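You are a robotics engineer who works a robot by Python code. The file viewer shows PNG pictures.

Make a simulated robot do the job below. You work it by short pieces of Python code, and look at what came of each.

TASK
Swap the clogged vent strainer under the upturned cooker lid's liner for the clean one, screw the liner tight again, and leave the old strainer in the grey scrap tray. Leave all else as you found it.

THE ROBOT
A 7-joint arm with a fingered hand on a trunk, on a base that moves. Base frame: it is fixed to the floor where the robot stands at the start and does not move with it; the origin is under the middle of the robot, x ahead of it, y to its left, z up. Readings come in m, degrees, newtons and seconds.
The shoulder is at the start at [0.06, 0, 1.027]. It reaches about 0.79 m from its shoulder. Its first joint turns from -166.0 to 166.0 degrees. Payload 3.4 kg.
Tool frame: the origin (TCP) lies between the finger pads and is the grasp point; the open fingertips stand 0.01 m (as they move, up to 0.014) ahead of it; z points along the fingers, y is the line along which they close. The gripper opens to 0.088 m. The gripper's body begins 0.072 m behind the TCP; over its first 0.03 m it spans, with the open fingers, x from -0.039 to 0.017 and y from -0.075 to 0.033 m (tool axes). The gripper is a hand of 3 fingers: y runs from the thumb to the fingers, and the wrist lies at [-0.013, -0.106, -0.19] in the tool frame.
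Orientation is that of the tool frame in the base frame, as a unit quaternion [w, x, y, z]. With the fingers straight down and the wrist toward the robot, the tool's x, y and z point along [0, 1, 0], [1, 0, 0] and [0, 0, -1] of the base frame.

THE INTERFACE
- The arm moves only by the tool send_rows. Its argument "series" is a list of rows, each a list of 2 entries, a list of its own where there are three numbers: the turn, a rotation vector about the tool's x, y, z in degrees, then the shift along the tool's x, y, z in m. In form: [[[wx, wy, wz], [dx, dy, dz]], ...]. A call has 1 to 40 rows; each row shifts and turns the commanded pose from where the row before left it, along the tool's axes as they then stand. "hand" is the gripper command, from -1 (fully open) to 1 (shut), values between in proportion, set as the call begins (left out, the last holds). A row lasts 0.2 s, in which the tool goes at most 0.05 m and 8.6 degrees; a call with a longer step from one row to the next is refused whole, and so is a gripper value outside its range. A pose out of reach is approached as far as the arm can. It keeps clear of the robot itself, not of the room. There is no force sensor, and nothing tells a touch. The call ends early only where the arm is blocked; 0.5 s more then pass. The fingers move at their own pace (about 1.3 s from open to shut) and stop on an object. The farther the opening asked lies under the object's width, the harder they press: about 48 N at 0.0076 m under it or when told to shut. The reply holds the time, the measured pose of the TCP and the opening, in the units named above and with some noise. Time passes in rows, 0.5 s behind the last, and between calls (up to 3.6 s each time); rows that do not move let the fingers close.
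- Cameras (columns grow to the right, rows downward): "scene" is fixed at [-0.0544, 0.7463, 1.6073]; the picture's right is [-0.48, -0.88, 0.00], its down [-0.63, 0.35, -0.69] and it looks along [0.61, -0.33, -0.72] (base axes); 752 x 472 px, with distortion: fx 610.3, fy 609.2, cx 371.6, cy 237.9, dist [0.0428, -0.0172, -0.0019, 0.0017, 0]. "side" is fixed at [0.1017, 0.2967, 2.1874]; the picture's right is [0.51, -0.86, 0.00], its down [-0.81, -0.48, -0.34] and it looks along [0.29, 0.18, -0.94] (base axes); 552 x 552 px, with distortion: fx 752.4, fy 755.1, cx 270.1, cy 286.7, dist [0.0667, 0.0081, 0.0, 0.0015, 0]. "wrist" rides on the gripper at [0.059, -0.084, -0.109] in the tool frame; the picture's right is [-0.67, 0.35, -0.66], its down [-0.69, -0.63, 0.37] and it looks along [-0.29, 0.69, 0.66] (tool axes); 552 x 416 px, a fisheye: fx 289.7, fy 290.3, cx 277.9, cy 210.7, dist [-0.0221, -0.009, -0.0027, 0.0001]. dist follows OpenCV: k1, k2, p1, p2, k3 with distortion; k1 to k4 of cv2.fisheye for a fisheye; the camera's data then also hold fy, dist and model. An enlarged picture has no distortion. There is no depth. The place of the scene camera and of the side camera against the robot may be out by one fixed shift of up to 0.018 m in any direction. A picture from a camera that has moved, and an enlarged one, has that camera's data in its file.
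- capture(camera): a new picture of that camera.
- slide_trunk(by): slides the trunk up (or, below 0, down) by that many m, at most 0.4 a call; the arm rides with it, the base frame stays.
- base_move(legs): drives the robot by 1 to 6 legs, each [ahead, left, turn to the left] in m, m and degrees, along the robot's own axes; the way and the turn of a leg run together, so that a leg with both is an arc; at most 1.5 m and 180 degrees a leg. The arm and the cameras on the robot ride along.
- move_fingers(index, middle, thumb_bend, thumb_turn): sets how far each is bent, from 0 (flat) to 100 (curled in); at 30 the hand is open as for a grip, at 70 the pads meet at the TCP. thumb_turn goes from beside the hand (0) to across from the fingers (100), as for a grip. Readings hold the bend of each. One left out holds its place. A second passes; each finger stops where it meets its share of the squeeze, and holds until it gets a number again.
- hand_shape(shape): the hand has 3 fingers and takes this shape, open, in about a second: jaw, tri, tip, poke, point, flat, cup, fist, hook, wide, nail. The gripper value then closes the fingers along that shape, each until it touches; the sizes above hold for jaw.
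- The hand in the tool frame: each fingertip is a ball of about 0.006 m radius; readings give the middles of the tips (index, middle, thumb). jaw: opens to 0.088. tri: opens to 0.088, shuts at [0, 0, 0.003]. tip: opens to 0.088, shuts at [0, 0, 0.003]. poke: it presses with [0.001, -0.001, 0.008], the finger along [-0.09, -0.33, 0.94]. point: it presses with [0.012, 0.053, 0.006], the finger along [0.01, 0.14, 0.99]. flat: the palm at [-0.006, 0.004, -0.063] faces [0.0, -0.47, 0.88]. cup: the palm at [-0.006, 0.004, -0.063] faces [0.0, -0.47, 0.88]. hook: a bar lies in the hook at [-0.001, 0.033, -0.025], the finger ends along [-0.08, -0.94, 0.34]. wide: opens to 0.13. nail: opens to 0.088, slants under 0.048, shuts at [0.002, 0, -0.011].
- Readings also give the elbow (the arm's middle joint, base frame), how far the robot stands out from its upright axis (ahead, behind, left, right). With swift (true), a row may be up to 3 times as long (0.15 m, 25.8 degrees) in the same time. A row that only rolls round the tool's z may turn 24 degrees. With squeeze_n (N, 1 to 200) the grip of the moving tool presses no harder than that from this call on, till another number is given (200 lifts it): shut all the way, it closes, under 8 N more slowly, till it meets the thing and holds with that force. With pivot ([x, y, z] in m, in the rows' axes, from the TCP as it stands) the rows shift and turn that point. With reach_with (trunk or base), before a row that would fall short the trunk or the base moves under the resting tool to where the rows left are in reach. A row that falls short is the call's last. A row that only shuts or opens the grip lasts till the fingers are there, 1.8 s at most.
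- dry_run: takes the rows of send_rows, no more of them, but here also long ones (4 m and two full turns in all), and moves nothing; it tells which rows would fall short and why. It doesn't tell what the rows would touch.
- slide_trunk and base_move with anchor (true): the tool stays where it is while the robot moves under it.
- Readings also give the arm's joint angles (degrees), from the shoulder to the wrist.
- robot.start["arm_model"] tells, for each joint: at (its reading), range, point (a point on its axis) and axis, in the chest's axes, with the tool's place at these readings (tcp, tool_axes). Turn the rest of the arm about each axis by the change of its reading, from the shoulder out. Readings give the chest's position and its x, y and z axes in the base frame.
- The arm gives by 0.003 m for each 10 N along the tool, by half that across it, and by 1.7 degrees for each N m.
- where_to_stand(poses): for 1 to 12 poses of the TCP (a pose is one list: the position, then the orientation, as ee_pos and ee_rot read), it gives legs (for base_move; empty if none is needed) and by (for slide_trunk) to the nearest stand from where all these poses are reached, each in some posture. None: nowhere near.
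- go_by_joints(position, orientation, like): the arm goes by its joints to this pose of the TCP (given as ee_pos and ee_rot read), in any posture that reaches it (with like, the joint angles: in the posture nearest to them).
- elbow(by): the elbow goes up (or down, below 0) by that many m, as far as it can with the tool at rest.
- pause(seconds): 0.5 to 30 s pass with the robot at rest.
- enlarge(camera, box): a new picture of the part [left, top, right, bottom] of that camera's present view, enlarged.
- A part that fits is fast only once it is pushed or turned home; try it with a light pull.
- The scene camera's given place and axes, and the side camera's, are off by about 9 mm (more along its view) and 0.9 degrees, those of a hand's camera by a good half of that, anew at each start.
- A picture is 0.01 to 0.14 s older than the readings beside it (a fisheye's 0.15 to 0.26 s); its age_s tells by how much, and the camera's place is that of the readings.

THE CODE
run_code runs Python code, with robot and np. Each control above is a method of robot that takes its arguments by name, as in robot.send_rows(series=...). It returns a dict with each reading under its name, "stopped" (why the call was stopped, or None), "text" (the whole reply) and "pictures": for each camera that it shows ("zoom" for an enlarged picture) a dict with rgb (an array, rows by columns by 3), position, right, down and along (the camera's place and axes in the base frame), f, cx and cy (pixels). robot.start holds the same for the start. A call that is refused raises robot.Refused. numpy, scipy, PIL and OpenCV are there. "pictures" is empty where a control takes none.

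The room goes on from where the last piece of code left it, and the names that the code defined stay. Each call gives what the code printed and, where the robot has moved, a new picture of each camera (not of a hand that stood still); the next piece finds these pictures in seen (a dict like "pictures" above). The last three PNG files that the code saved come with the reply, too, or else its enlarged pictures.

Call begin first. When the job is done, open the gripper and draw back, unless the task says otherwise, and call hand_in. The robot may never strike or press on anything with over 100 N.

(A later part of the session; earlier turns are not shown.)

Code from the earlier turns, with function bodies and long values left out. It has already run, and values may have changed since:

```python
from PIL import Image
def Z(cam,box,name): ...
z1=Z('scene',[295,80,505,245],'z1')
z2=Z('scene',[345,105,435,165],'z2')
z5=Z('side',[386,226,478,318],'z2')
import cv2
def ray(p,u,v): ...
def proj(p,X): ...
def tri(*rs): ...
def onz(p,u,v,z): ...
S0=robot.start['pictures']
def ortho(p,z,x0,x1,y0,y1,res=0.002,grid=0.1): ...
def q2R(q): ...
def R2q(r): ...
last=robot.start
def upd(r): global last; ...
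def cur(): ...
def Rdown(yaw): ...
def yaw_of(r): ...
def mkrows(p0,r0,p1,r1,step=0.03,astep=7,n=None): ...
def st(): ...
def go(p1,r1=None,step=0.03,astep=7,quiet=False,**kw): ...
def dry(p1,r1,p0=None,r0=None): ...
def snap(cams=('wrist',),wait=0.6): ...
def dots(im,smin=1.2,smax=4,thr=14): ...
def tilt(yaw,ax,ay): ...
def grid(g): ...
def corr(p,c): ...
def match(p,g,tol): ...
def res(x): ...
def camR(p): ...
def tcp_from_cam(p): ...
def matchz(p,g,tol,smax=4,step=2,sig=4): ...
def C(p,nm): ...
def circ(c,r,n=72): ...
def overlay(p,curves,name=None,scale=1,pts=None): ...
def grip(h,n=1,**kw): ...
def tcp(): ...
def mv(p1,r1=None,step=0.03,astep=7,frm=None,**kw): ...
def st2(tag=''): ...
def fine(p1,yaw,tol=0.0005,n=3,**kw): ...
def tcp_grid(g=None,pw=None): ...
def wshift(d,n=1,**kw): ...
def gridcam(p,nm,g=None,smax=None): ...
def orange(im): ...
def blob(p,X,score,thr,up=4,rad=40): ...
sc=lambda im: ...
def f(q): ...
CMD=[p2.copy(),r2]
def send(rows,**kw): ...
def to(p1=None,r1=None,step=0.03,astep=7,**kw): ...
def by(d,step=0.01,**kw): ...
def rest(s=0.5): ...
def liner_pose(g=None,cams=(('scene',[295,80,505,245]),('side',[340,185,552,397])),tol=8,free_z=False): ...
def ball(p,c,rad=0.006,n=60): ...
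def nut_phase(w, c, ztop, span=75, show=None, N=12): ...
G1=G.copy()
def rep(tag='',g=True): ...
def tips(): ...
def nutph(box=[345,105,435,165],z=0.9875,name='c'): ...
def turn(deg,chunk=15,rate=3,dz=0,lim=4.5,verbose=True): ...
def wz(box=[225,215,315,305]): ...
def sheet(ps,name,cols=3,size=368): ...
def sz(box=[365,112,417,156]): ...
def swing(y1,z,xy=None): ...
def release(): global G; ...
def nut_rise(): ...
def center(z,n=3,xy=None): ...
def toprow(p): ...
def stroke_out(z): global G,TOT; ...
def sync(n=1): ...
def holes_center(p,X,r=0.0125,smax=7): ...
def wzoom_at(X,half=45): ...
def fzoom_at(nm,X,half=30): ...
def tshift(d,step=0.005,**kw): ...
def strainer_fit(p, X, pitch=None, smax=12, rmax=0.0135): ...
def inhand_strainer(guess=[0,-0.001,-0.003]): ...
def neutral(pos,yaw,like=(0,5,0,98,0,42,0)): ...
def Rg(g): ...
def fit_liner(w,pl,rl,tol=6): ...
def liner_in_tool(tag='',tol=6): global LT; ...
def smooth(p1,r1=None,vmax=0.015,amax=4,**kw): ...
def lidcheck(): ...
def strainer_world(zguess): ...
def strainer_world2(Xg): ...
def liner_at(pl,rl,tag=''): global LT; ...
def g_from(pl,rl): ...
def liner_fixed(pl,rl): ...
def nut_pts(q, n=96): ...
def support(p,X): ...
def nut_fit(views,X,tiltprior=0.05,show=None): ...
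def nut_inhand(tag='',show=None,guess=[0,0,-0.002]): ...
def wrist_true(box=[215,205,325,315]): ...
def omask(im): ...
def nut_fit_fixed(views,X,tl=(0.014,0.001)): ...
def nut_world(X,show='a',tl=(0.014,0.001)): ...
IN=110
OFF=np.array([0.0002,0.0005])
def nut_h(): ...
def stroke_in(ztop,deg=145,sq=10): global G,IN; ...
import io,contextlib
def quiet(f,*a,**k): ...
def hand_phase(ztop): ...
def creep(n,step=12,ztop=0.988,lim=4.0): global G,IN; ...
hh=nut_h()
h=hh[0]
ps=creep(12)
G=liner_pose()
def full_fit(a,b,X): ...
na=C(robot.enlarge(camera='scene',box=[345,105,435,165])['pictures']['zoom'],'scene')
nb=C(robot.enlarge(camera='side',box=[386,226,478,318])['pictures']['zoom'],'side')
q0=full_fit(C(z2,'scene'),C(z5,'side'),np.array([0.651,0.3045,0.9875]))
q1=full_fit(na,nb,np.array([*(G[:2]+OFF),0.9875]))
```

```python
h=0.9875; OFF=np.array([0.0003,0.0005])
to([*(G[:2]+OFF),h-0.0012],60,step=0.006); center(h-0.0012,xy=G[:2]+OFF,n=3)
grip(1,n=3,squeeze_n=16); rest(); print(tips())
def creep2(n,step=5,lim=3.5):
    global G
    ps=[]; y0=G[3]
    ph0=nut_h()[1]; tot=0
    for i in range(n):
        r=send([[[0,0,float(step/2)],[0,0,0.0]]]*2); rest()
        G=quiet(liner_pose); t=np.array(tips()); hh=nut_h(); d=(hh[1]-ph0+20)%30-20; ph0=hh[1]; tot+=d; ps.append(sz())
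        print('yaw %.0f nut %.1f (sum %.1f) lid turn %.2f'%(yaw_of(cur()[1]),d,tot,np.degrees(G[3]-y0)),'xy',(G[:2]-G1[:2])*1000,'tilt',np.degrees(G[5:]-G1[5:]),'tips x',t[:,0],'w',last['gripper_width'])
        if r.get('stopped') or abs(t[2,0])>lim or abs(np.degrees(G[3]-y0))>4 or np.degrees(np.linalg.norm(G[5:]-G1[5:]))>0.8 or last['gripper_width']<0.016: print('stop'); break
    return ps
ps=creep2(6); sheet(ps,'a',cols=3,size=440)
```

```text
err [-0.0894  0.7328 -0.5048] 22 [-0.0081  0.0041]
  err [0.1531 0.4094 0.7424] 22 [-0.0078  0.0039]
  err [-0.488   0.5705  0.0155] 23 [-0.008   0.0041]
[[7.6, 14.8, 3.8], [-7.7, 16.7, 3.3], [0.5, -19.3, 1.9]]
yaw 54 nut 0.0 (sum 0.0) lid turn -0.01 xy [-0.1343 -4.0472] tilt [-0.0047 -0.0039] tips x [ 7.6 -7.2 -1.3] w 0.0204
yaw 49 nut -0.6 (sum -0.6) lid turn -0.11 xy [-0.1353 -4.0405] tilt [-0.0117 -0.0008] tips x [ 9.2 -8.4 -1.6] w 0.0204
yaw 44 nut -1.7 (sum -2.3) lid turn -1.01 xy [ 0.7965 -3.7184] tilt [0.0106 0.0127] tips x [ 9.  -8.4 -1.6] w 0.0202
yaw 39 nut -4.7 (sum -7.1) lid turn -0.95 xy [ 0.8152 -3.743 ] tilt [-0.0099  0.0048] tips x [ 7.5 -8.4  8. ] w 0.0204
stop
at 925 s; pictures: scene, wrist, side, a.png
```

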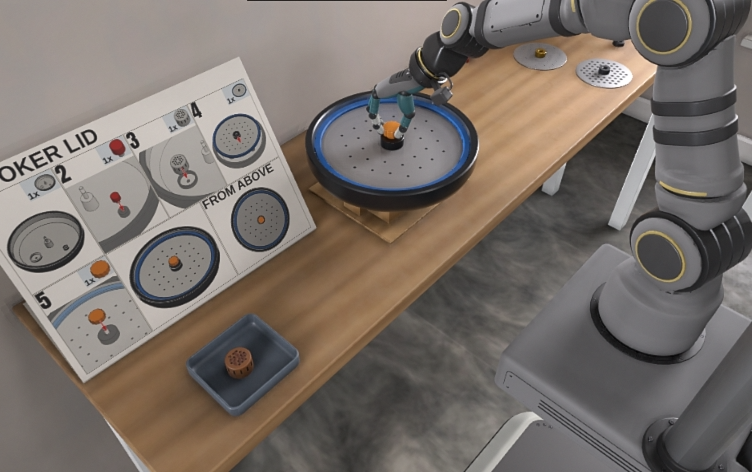

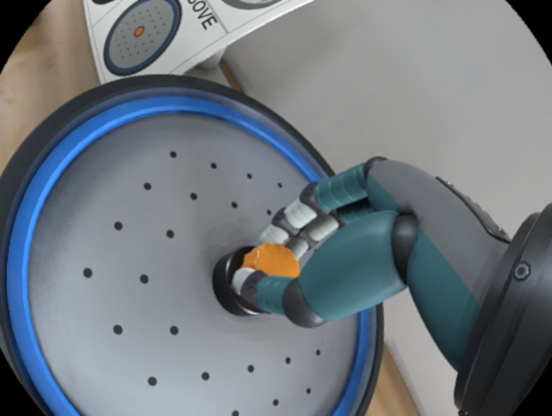

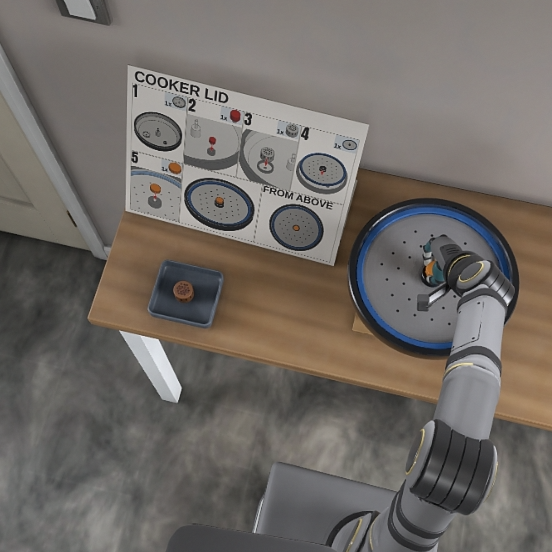

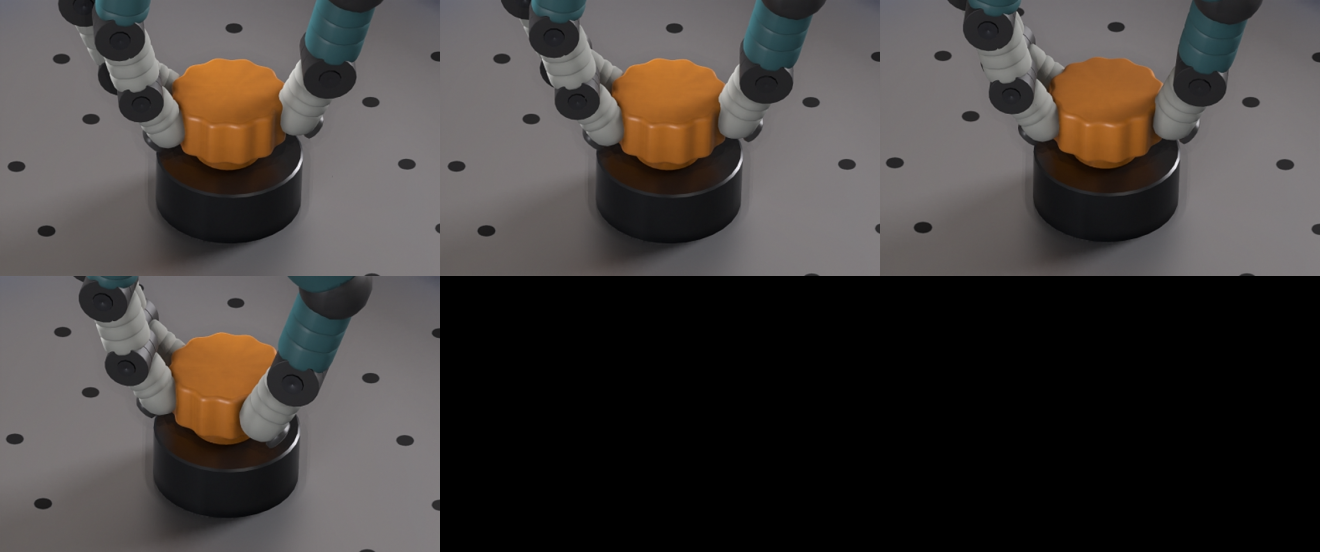

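```python
grip(-0.25,n=2); rest(); print(tips())
by([0,0,0.05],step=0.006); rest(); sync(); to([0.62,0.27,1.08],60,step=0.02); rest(); G=liner_pose()
na=C(robot.enlarge(camera='scene',box=[345,105,435,165])['pictures']['zoom'],'scene'); nb=C(robot.enlarge(camera='side',box=[386,226,478,318])['pictures']['zoom'],'side')
q1=full_fit(na,nb,np.array([*(G[:2]+OFF),0.9875]))
print('rel to liner before',(q0[:3]-G1[:3])*1000,'now',(q1[:3]-G[:3])*1000,'lid turn',np.degrees(G[3]-G1[3]),'lid shift',(G[:3]-G1[:3])*1000,'tilt',np.degrees(G[5:]-G1[5:]))
n1=Z('scene',[295,80,505,245],'c')
sheet([z2,na],'a',cols=2,size=640); sheet([z1,n1],'c',cols=2,size=640)
```

```text
[[7.1, 34.2, 2.7], [-7.3, 33.7, 2.4], [1.6, -34.6, 3.3]]
liner shift mm [0.0147 0.0011 0.0564] turn 0.07 tilt [ 0.0137 -0.0002] [30, 25] rms 0.68
nut top [0.6521 0.3011 0.9873] phase 4.5 med err [0.08 0.07]
rel to liner before [ 0.1861 -0.0513 35.5023] now [ 0.392   0.4927 35.3815] lid turn -1.8510016044139808 lid shift [ 0.83   -3.7419 -0.0052] tilt [0.0038 0.0046]
at 932 s; pictures: scene, wrist, side, a.png, c.png
```

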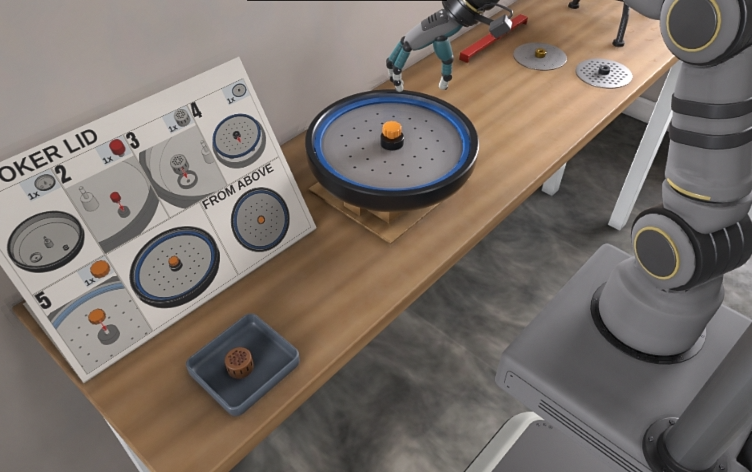

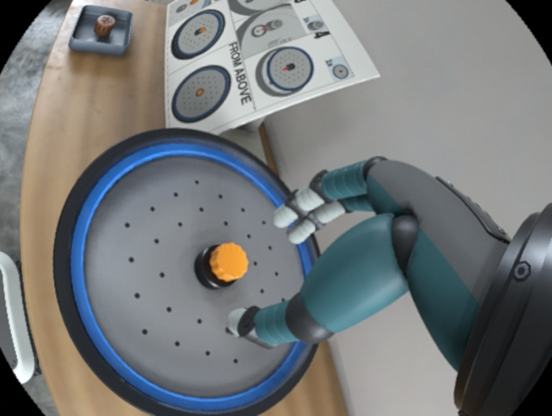

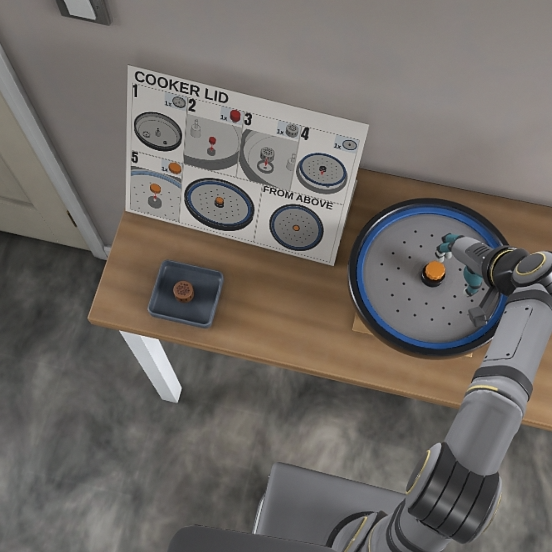

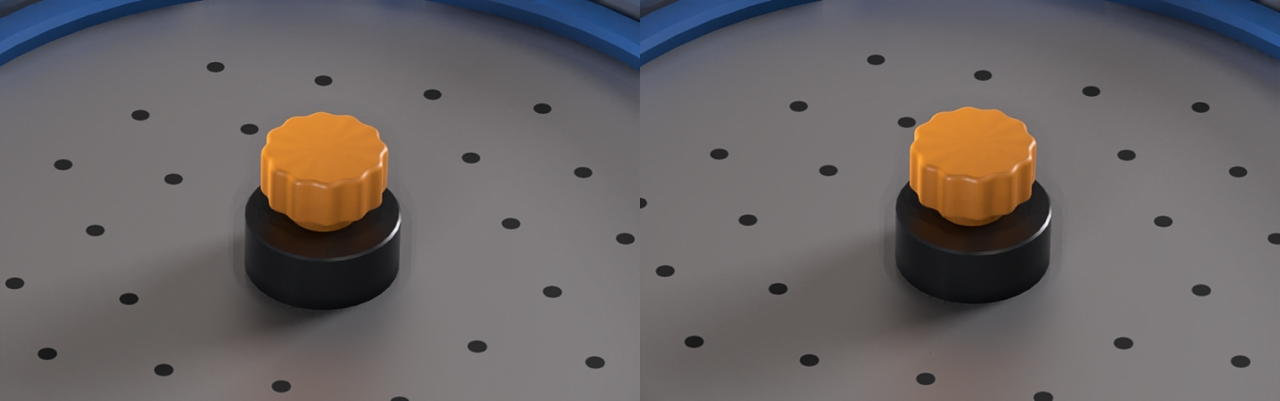

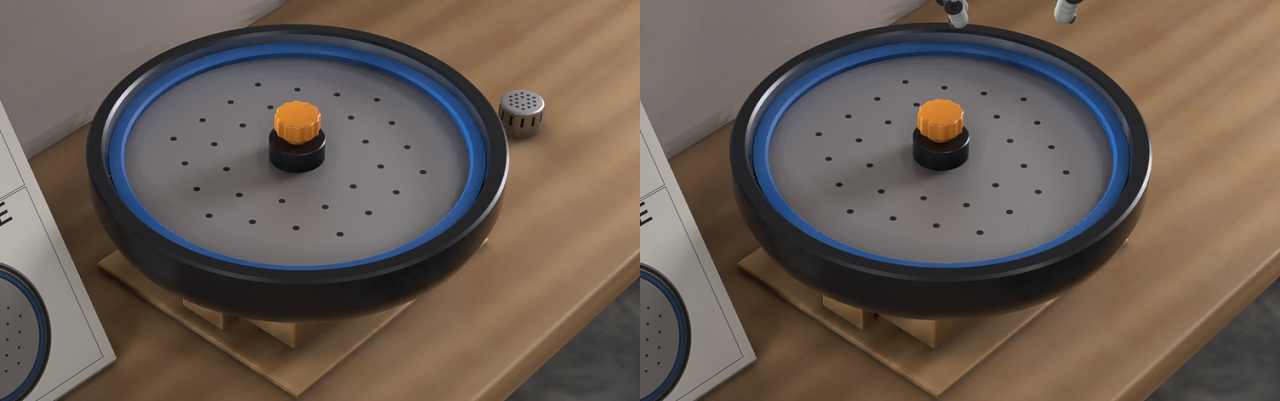

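```python
upd(robot.hand_shape(shape='jaw')); grip(-1,n=2,squeeze_n=200)
sync(); to([0.58,0.25,1.15],35,step=0.02); to([0.52,0.10,1.18],5,step=0.025); rest(1.0); rep(g=False)
a=robot.capture(camera='scene')['pictures']['scene']
Image.fromarray(cv2.absdiff(a['rgb'],S0['scene']['rgb'])*3).save('a.png')
Z('scene',[170,290,320,420],'b');
```

```text
t938 cmd [0.52 0.1  1.18] 5.0 meas [0.5204 0.0989 1.1791] yaw 5.1 z[0.0005 0.0016] w 0.083
at 938 s; pictures: scene, wrist, side, a.png, b.png
```

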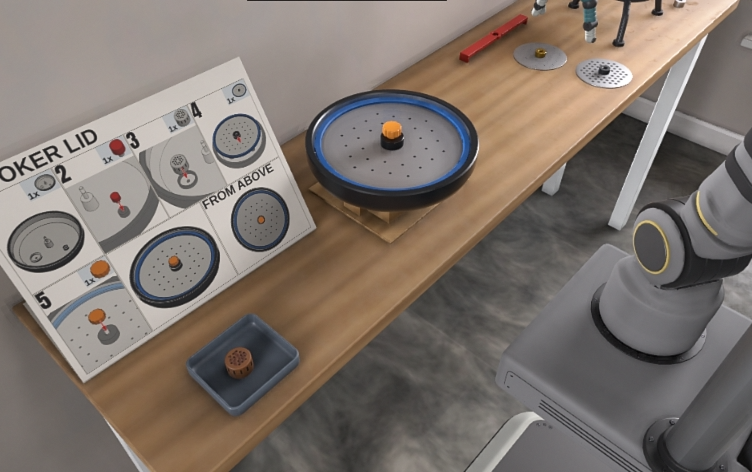

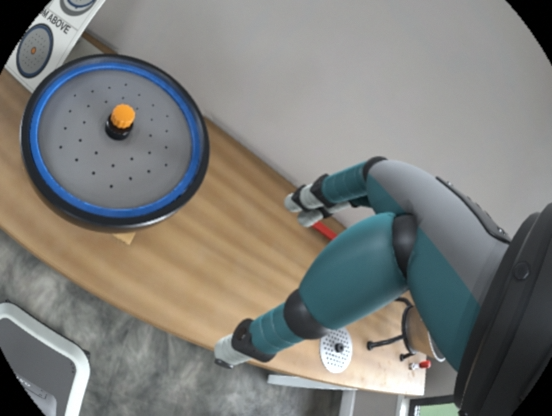

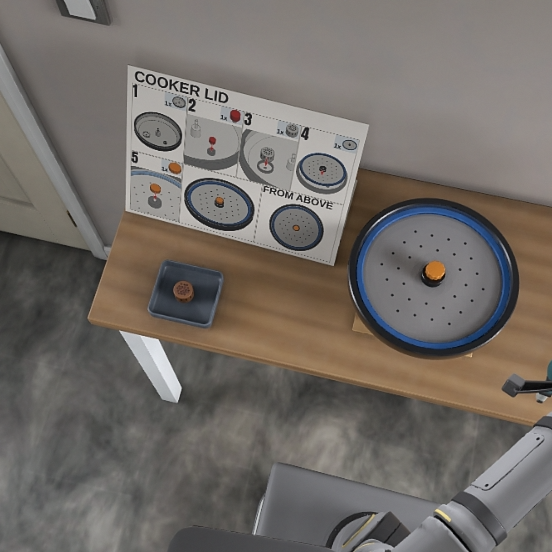

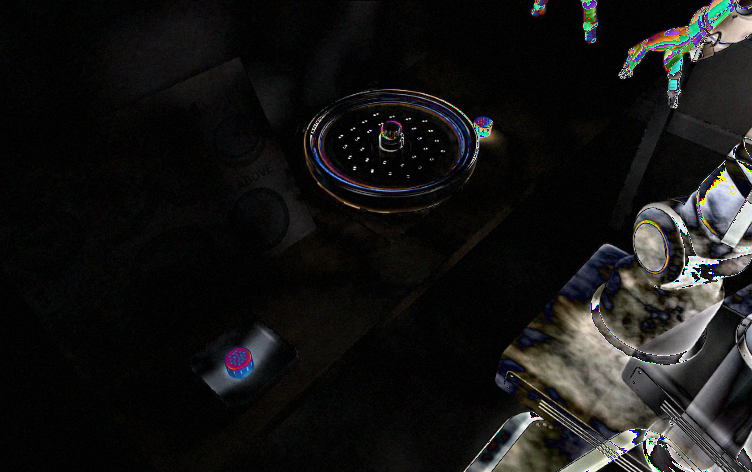

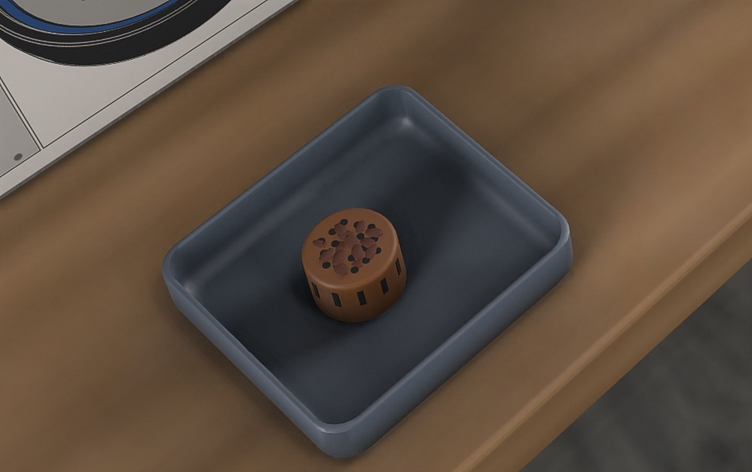

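Request:
hand_in()

```text
Handed in.
```

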